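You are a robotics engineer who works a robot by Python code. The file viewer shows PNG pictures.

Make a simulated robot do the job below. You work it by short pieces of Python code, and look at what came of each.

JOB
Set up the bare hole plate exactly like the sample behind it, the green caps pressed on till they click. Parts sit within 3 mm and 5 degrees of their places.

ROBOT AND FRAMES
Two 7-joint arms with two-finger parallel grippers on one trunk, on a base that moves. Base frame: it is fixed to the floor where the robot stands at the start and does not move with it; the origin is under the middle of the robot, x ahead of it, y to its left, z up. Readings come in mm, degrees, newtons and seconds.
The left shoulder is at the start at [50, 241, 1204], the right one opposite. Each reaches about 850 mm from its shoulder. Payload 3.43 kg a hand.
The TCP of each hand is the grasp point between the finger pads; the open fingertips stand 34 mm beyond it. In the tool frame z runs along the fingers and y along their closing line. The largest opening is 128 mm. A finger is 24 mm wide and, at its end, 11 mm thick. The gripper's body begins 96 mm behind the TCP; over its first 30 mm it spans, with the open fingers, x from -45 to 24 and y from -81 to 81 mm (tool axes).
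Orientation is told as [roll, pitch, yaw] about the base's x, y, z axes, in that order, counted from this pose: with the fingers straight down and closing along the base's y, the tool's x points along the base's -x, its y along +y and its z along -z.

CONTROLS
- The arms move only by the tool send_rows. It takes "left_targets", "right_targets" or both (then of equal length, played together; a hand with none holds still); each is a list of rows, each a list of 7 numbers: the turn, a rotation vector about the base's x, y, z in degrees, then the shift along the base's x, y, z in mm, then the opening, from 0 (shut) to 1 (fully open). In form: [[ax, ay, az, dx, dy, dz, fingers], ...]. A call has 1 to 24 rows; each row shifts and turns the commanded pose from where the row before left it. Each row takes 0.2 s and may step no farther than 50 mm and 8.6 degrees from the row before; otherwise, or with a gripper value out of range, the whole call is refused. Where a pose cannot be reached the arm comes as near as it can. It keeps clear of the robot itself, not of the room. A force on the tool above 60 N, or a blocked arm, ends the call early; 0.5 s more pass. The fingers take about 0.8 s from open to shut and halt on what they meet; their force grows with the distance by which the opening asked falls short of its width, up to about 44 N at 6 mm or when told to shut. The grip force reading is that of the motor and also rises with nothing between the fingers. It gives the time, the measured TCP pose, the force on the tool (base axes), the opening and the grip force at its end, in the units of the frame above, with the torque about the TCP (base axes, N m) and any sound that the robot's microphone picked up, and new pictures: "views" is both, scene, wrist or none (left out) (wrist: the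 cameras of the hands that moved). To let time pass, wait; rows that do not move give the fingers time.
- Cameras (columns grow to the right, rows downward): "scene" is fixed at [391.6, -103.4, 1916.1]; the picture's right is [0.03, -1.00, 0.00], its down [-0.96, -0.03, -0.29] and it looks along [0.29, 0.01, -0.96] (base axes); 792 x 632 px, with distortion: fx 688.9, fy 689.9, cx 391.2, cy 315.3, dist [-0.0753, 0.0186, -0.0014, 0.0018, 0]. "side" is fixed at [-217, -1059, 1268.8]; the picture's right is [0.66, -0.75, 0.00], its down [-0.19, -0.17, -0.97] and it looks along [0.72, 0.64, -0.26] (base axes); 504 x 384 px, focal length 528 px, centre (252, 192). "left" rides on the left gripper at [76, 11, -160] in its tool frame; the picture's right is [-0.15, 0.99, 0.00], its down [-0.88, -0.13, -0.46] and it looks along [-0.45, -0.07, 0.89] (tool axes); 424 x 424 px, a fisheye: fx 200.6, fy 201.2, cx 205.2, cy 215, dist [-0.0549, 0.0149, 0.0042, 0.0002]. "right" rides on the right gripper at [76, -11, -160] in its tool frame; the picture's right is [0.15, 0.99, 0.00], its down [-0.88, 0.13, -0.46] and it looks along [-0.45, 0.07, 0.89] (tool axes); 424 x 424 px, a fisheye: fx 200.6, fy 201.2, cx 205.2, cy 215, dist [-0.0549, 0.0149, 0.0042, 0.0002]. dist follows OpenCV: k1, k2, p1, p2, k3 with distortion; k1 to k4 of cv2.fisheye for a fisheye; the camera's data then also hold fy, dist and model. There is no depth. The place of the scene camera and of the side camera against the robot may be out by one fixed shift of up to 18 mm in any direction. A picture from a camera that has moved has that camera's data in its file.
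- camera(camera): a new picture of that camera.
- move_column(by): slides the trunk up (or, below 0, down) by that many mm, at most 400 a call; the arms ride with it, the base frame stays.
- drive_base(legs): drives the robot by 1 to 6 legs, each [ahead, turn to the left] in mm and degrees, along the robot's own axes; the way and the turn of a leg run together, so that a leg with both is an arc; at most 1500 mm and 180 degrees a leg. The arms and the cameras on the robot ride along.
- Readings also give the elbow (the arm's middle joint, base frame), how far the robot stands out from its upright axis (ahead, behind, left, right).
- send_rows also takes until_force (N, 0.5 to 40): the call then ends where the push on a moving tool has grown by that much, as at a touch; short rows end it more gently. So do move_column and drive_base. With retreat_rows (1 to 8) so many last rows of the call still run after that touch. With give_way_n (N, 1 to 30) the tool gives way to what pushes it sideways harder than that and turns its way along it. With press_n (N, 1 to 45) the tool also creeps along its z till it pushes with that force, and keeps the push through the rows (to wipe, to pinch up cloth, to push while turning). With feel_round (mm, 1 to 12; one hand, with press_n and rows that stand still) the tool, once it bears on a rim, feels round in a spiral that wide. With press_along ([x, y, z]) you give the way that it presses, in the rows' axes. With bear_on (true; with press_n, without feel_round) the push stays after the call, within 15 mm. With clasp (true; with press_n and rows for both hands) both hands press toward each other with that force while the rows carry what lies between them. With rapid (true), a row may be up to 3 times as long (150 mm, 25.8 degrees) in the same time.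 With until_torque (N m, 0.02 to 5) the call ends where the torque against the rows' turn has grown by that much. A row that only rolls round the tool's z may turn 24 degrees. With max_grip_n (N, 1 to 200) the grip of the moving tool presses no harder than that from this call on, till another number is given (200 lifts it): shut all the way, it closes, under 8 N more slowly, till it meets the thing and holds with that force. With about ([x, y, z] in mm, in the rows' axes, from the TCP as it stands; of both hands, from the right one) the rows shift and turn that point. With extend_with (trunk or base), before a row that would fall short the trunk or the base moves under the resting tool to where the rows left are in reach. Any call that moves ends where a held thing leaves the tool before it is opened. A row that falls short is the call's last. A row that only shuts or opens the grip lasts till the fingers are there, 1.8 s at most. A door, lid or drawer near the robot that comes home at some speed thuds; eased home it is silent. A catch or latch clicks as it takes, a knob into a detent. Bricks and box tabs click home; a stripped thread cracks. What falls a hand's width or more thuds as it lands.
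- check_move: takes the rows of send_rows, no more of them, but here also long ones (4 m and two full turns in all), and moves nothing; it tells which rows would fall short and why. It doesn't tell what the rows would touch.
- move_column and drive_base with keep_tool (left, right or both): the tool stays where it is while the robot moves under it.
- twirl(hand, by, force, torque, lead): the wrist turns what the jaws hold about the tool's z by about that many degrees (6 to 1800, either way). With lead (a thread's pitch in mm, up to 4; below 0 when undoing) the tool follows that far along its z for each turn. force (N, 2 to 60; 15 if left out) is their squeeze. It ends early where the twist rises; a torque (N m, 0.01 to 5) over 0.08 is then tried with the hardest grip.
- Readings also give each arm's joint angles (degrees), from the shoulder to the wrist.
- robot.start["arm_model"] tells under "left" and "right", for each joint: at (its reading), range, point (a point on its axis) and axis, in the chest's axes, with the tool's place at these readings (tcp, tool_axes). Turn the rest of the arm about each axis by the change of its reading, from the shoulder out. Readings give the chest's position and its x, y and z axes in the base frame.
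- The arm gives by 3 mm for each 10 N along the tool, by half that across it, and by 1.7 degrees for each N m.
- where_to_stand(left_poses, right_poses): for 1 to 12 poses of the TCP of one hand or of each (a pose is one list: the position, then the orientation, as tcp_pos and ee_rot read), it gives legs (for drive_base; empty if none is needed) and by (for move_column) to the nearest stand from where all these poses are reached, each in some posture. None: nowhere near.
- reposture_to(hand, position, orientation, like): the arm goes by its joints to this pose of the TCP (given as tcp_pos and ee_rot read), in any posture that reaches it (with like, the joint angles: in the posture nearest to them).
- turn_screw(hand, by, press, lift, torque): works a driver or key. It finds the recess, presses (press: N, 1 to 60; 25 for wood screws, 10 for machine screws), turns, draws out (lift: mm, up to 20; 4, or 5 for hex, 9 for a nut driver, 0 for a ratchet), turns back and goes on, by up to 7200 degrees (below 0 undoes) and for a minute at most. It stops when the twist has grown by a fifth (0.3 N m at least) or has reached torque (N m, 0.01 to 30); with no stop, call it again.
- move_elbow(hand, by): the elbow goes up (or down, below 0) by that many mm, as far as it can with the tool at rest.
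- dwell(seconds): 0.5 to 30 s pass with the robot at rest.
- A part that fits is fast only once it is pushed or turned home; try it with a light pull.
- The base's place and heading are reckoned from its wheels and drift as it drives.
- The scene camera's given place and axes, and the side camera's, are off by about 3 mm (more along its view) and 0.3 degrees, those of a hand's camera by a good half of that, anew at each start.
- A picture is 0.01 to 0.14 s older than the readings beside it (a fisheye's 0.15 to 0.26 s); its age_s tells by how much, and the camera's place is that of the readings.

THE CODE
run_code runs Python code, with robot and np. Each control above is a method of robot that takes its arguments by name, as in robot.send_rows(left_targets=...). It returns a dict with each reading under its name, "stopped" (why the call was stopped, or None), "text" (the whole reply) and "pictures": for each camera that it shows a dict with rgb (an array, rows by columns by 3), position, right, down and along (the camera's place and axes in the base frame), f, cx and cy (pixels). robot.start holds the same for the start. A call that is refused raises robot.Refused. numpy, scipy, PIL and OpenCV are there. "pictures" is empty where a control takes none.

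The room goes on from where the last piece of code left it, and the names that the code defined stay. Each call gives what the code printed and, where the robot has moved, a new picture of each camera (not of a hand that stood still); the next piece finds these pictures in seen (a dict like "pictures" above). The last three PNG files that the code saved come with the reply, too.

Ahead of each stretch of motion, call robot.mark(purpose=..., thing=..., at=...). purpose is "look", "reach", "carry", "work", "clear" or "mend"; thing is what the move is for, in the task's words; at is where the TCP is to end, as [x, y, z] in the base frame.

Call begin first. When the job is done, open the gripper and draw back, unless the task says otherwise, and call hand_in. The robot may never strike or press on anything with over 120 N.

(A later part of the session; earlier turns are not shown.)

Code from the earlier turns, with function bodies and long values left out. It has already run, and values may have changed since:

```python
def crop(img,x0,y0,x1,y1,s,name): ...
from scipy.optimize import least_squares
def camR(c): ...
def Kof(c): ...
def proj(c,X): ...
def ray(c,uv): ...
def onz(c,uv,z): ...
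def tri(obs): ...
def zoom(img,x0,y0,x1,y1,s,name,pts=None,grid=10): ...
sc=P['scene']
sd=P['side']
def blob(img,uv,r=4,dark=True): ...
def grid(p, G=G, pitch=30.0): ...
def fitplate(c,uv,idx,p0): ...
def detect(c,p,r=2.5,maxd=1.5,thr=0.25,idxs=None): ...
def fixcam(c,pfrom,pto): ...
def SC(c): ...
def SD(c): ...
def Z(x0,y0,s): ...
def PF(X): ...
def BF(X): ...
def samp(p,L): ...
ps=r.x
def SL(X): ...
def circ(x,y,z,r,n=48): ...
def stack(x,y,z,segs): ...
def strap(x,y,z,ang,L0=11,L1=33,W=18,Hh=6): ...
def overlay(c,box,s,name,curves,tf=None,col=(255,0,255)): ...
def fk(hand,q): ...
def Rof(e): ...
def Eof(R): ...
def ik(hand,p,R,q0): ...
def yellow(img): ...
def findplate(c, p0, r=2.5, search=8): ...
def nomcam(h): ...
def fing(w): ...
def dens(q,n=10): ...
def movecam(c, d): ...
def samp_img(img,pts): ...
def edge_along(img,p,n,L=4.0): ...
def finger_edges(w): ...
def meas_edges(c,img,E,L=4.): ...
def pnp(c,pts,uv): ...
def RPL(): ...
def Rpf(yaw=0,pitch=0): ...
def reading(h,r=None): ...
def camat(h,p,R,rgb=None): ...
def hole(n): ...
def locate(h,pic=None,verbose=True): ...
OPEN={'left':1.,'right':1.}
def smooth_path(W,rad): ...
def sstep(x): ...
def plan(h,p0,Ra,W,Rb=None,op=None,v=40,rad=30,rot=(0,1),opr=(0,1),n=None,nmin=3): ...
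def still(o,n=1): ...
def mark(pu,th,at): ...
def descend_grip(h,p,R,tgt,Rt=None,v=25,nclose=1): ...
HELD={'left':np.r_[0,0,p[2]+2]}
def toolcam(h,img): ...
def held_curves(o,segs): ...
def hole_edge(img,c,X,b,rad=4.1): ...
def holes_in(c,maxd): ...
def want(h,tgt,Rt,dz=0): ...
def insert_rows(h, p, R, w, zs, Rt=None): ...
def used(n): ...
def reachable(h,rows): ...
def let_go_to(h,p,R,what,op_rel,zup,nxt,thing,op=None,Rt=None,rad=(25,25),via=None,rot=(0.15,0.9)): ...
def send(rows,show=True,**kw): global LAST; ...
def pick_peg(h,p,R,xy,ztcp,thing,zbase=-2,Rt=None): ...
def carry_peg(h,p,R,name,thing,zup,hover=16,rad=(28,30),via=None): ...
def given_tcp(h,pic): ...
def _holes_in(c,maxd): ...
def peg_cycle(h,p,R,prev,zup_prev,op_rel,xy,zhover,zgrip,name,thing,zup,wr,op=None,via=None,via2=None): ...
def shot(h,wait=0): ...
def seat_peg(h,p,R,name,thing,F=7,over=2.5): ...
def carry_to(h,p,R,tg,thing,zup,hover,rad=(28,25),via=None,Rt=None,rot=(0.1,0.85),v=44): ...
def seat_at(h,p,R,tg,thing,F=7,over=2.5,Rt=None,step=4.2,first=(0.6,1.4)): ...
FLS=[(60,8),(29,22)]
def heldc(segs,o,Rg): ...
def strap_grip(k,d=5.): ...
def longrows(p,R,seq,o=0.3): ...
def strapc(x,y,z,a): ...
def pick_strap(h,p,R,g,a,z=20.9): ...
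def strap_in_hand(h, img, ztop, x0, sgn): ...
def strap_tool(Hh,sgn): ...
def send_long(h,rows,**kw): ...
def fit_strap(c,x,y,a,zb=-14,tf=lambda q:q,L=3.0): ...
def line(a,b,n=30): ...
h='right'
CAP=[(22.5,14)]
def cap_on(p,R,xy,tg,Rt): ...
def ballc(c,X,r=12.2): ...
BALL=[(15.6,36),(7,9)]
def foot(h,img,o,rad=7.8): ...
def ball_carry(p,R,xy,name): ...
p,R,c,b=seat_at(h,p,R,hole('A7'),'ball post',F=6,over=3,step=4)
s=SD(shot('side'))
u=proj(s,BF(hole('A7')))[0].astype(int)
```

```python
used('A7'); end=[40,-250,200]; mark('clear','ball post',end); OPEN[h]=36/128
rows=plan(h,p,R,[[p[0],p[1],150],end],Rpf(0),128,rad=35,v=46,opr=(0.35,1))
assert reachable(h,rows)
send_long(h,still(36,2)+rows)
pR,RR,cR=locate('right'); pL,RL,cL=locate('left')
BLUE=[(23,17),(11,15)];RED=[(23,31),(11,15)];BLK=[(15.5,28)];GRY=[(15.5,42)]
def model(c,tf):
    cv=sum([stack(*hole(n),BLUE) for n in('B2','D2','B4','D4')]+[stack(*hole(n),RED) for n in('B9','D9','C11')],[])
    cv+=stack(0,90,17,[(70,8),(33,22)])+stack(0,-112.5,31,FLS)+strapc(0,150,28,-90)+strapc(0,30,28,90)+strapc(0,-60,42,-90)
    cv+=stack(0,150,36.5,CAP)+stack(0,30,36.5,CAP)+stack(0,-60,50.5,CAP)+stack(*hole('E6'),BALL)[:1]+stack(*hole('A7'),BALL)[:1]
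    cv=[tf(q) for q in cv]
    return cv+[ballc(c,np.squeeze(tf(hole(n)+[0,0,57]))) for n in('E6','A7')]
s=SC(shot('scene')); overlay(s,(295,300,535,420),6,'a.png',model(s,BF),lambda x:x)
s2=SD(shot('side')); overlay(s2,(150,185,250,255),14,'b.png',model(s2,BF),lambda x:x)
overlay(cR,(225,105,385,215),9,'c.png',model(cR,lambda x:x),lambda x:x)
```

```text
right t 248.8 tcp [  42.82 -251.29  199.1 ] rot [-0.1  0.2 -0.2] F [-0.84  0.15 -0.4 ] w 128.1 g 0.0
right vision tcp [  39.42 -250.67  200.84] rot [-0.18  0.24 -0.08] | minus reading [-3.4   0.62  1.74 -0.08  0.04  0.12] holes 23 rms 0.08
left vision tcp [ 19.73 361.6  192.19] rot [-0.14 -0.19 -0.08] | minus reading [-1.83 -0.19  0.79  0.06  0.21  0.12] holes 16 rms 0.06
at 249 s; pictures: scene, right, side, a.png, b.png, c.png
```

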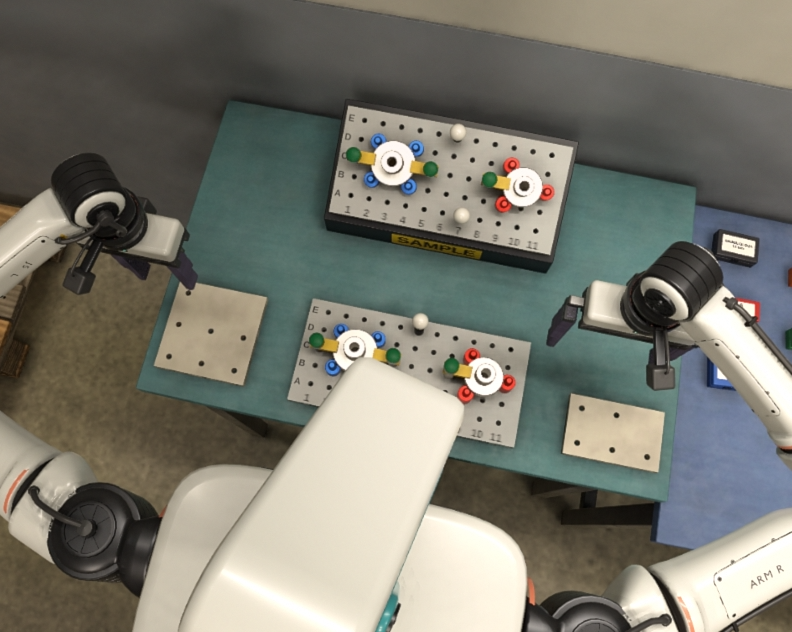

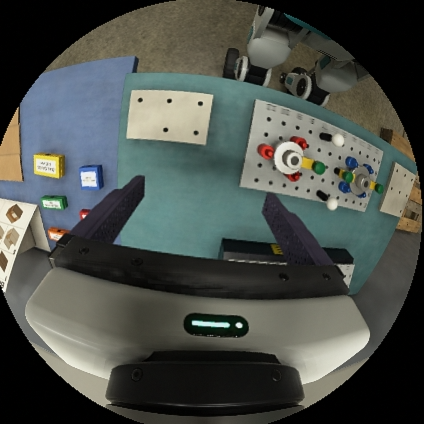

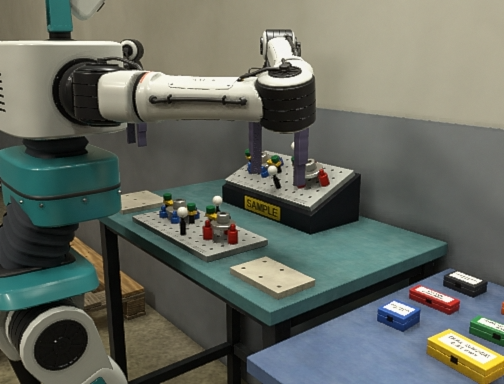

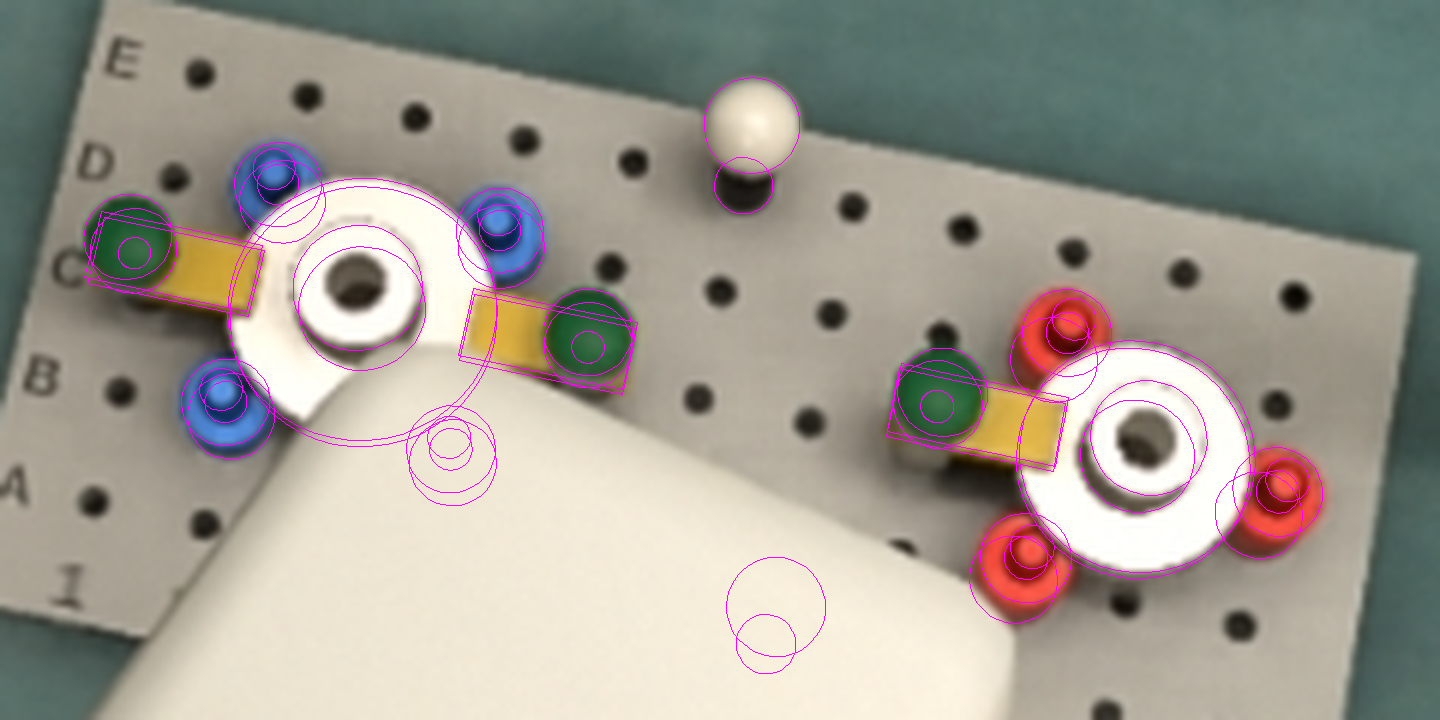

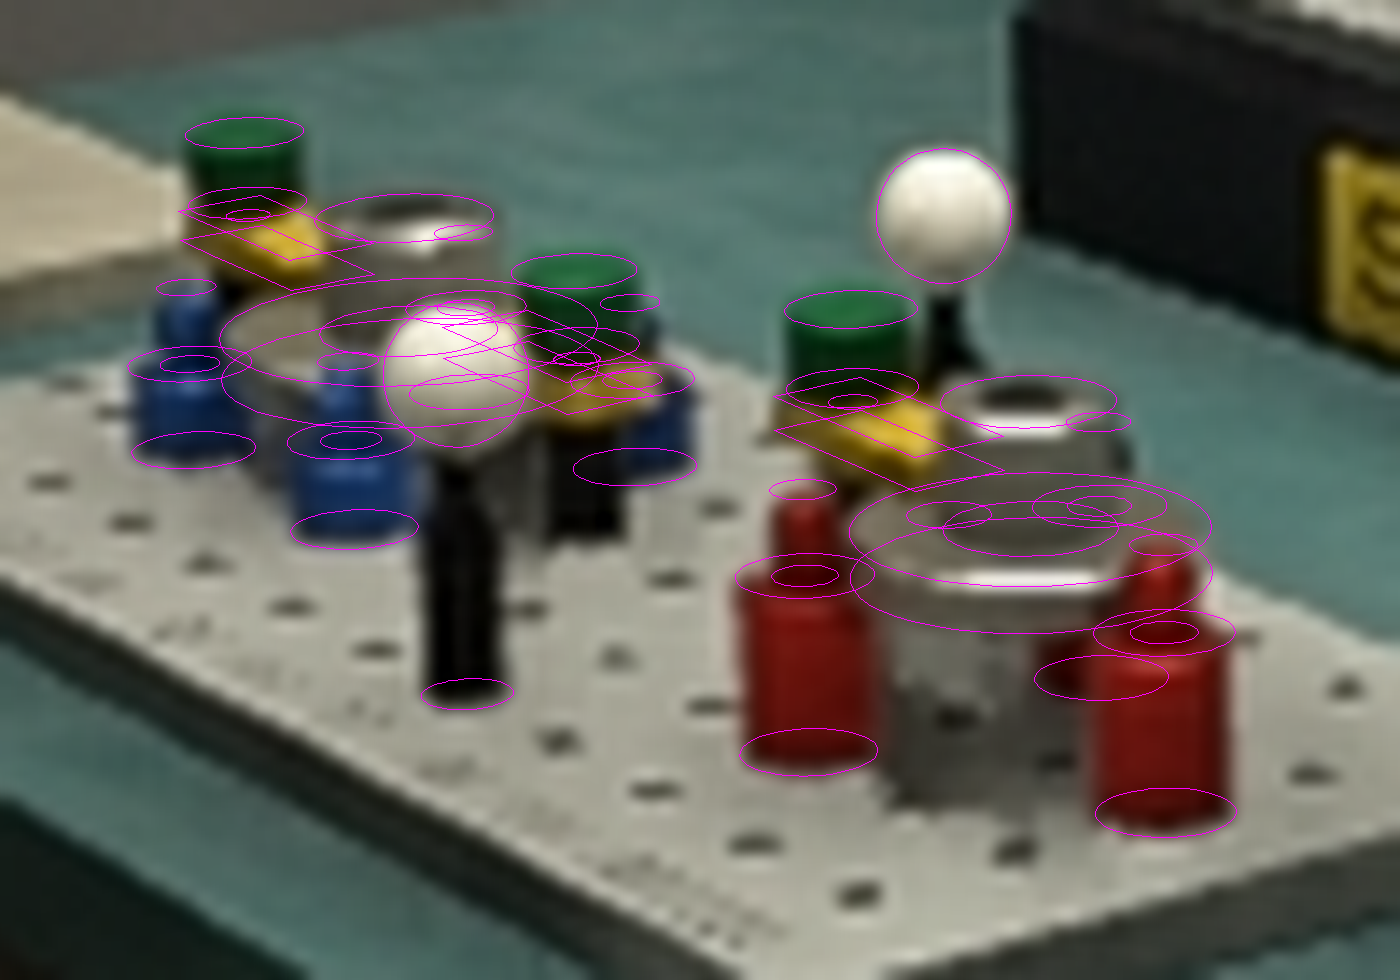

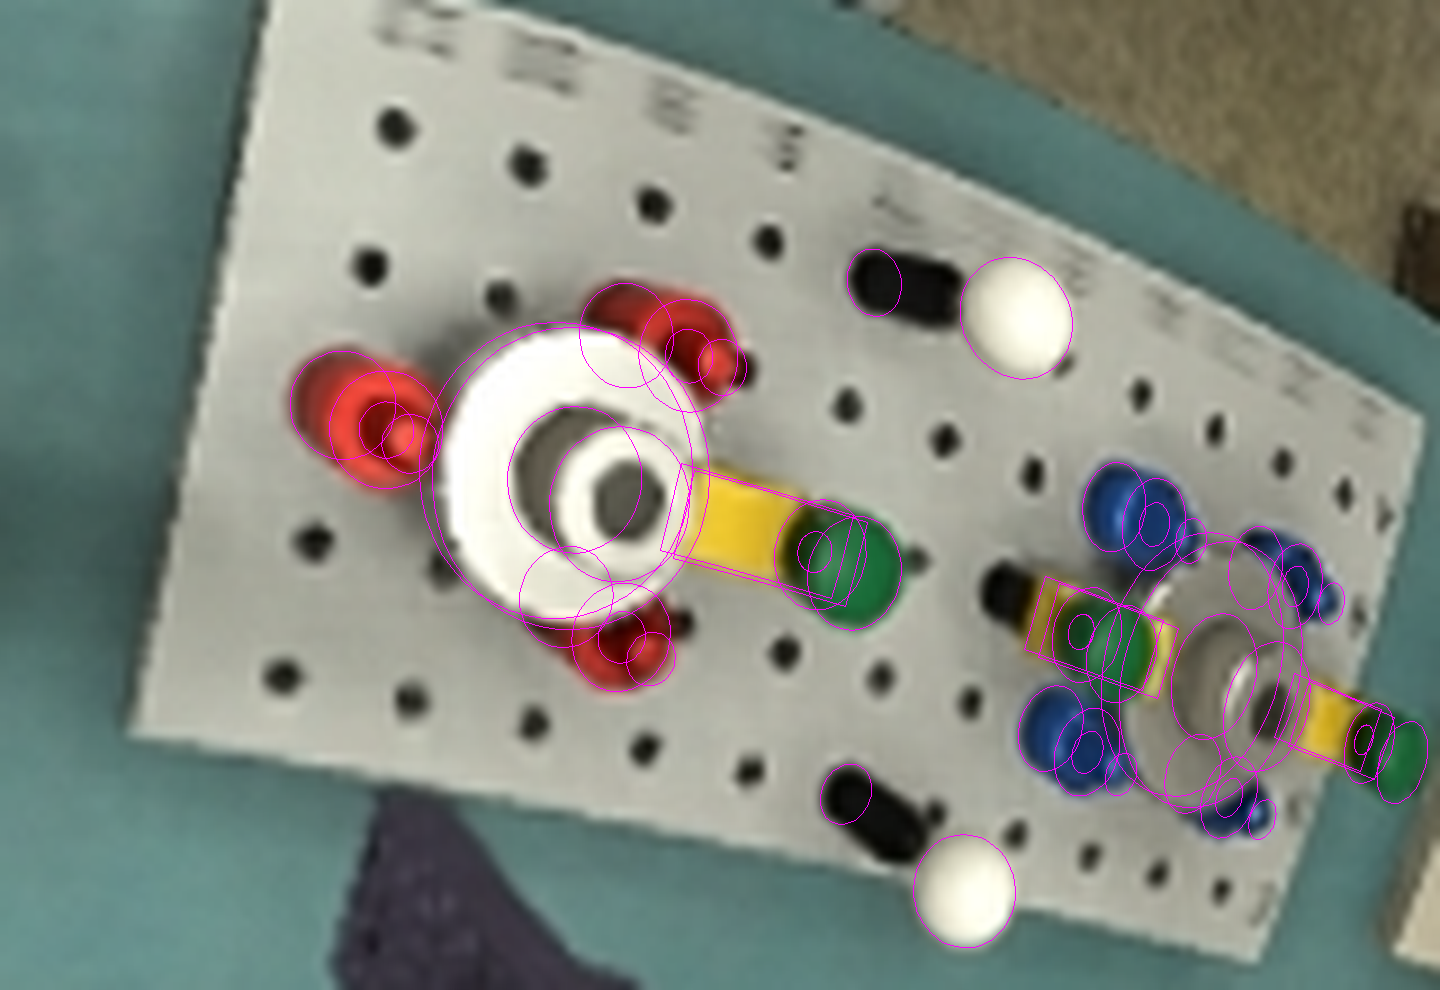

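```python
tfS=lambda L: samp(ps,L)
s0=SC(sc); overlay(s0,(330,115,570,235),6,'a.png',model(s0,tfS),lambda x:x)
sd0=SD(sd); overlay(sd0,(235,135,335,195),14,'b.png',model(sd0,tfS),lambda x:x)
def strap_angle(c,tf,x,y,z,a):
    out=[]
    for sg in(1,-1):
        pts=[]
        for d in np.arange(14,30.1,1.):
            u=np.array([np.cos(np.radians(a)),np.sin(np.radians(a)),0]); v=np.array([-u[1],u[0],0])*sg
            t=np.arange(5,13.01,.1); Q=np.array([x,y,z+5])+d*u+t[:,None]*v
            col=samp_img(c['rgb'],proj(c,np.atleast_2d(tf(Q)))); yv=(col[:,0]+col[:,1])/2-col[:,2]
            lv=(yv[:5].mean()+yv[-5:].mean())/2; k=np.nonzero((yv[:-1]>lv)&(yv[1:]<=lv))[0]
            if len(k) and yv[:5].mean()-yv[-5:].mean()>50: pts.append((d,sg*t[k[0]]))
        out.append(np.array(pts))
    n=min(len(o) for o in out)
    off=np.mean([o[:,1].mean() for o in out]); return round(off,2),'mm at 22 mm ->',round(np.degrees(off/22),1),'deg',n
for nm,c_,tf in(('mine',s,BF),('sample',s0,tfS)):
    for q in[(0,150,28,-90),(0,30,28,90),(0,-60,42,-90)]: print(nm,q,strap_angle(c_,tf,*q))
    for q in[(0,90,47),(0,-112.5,61)]:
        X=np.squeeze(tf(np.array([q],float))); b0=proj(c_,X)[0]
        for it in range(3): b0=hole_edge(c_['rgb'],c_,X,b0,7.5)
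        rr=least_squares(lambda v:proj(c_,np.squeeze(tf(np.array([[v[0],v[1],q[2]]]))))[0]-b0,q[:2]); print(nm,'flange',rr.x)
```

```text
mine (0, 150, 28, -90) (np.float64(-0.33), 'mm at 22 mm ->', np.float64(-0.9), 'deg', 17)
mine (0, 30, 28, 90) (np.float64(-0.76), 'mm at 22 mm ->', np.float64(-2.0), 'deg', 17)
mine (0, -60, 42, -90) (np.float64(-0.69), 'mm at 22 mm ->', np.float64(-1.8), 'deg', 17)
mine flange [ 1.34 90.81]
mine flange [  -0.4  -111.97]
sample (0, 150, 28, -90) (np.float64(-0.08), 'mm at 22 mm ->', np.float64(-0.2), 'deg', 17)
sample (0, 30, 28, 90) (np.float64(0.12), 'mm at 22 mm ->', np.float64(0.3), 'deg', 17)
sample (0, -60, 42, -90) (np.float64(-0.02), 'mm at 22 mm ->', np.float64(-0.1), 'deg', 17)
sample flange [-0.02 90.35]
sample flange [   0.16 -112.63]
at 249 s; pictures: a.png, b.png
```

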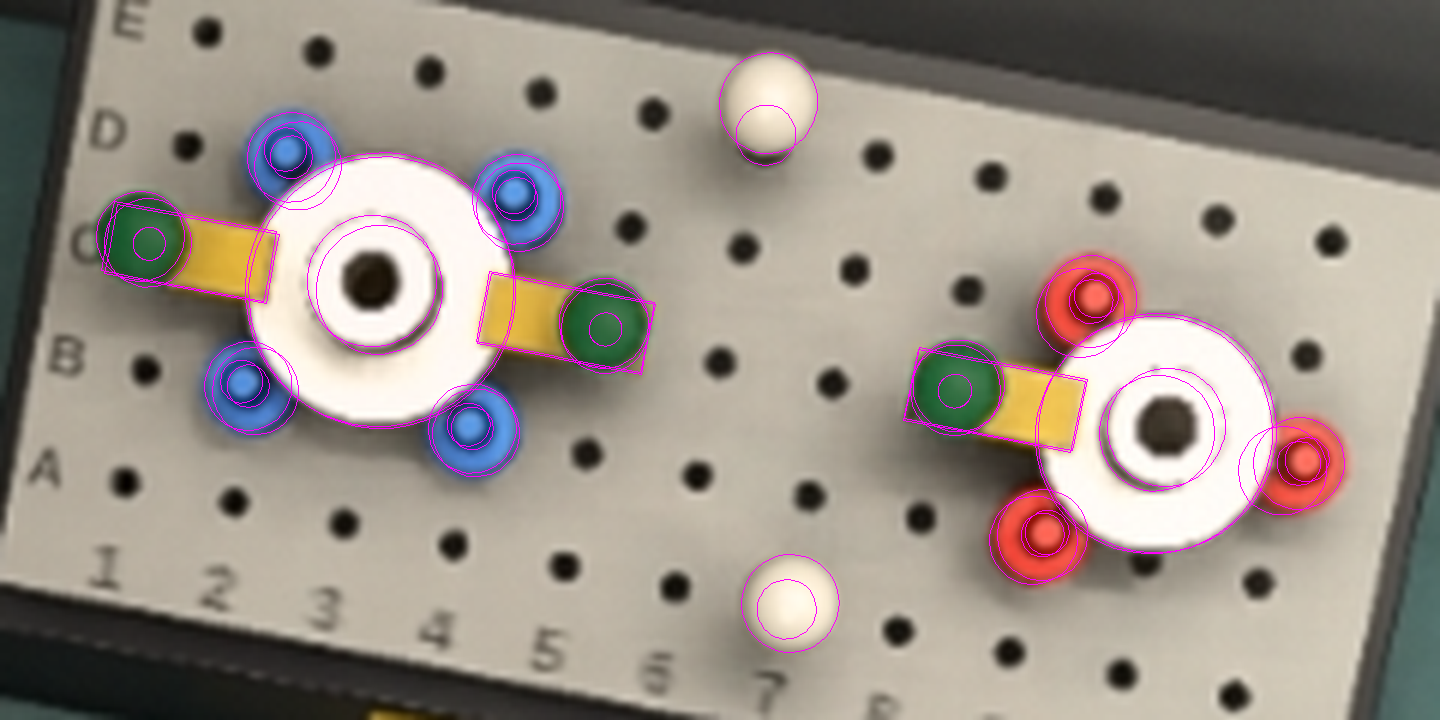

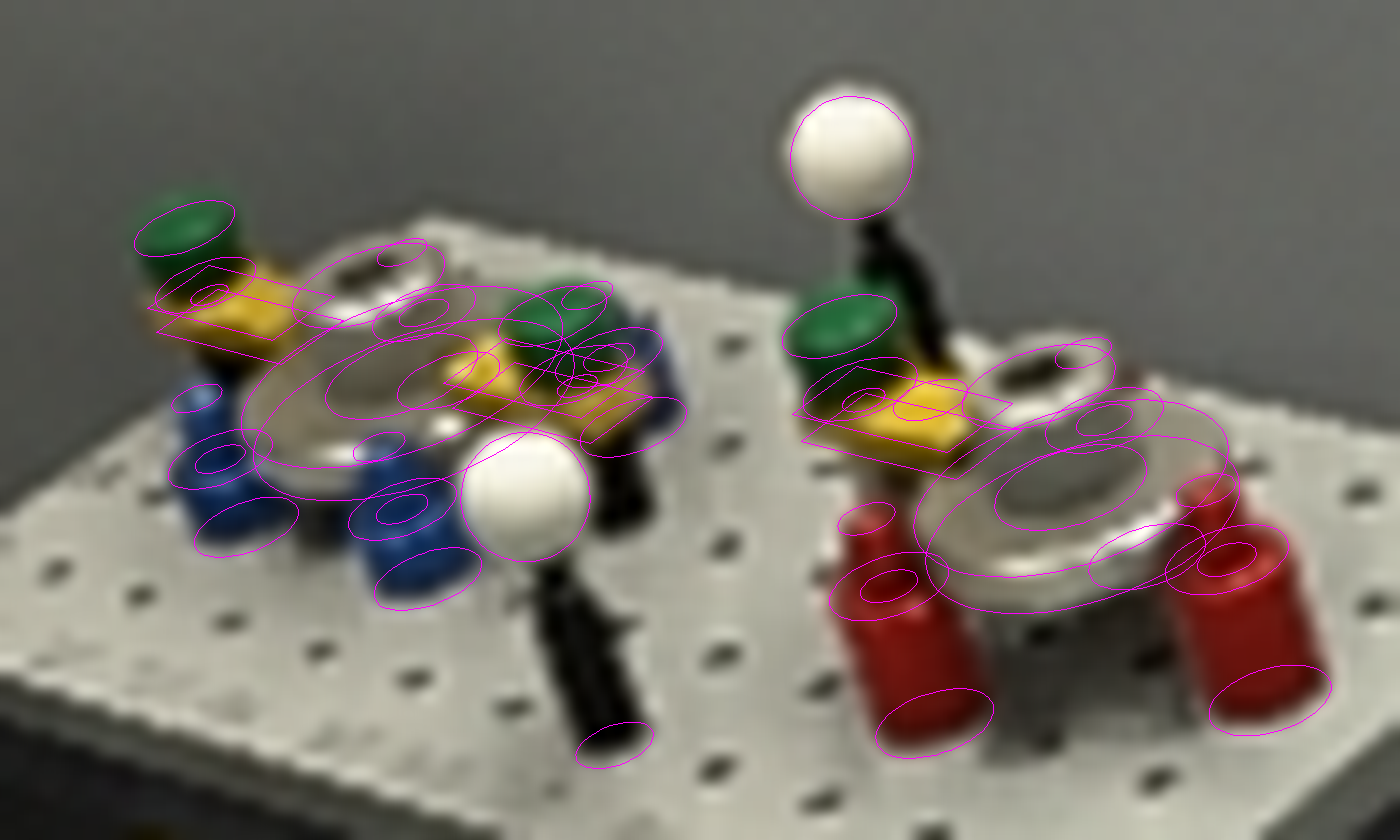

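Request:
hand_in()

```text
Handed in.
```

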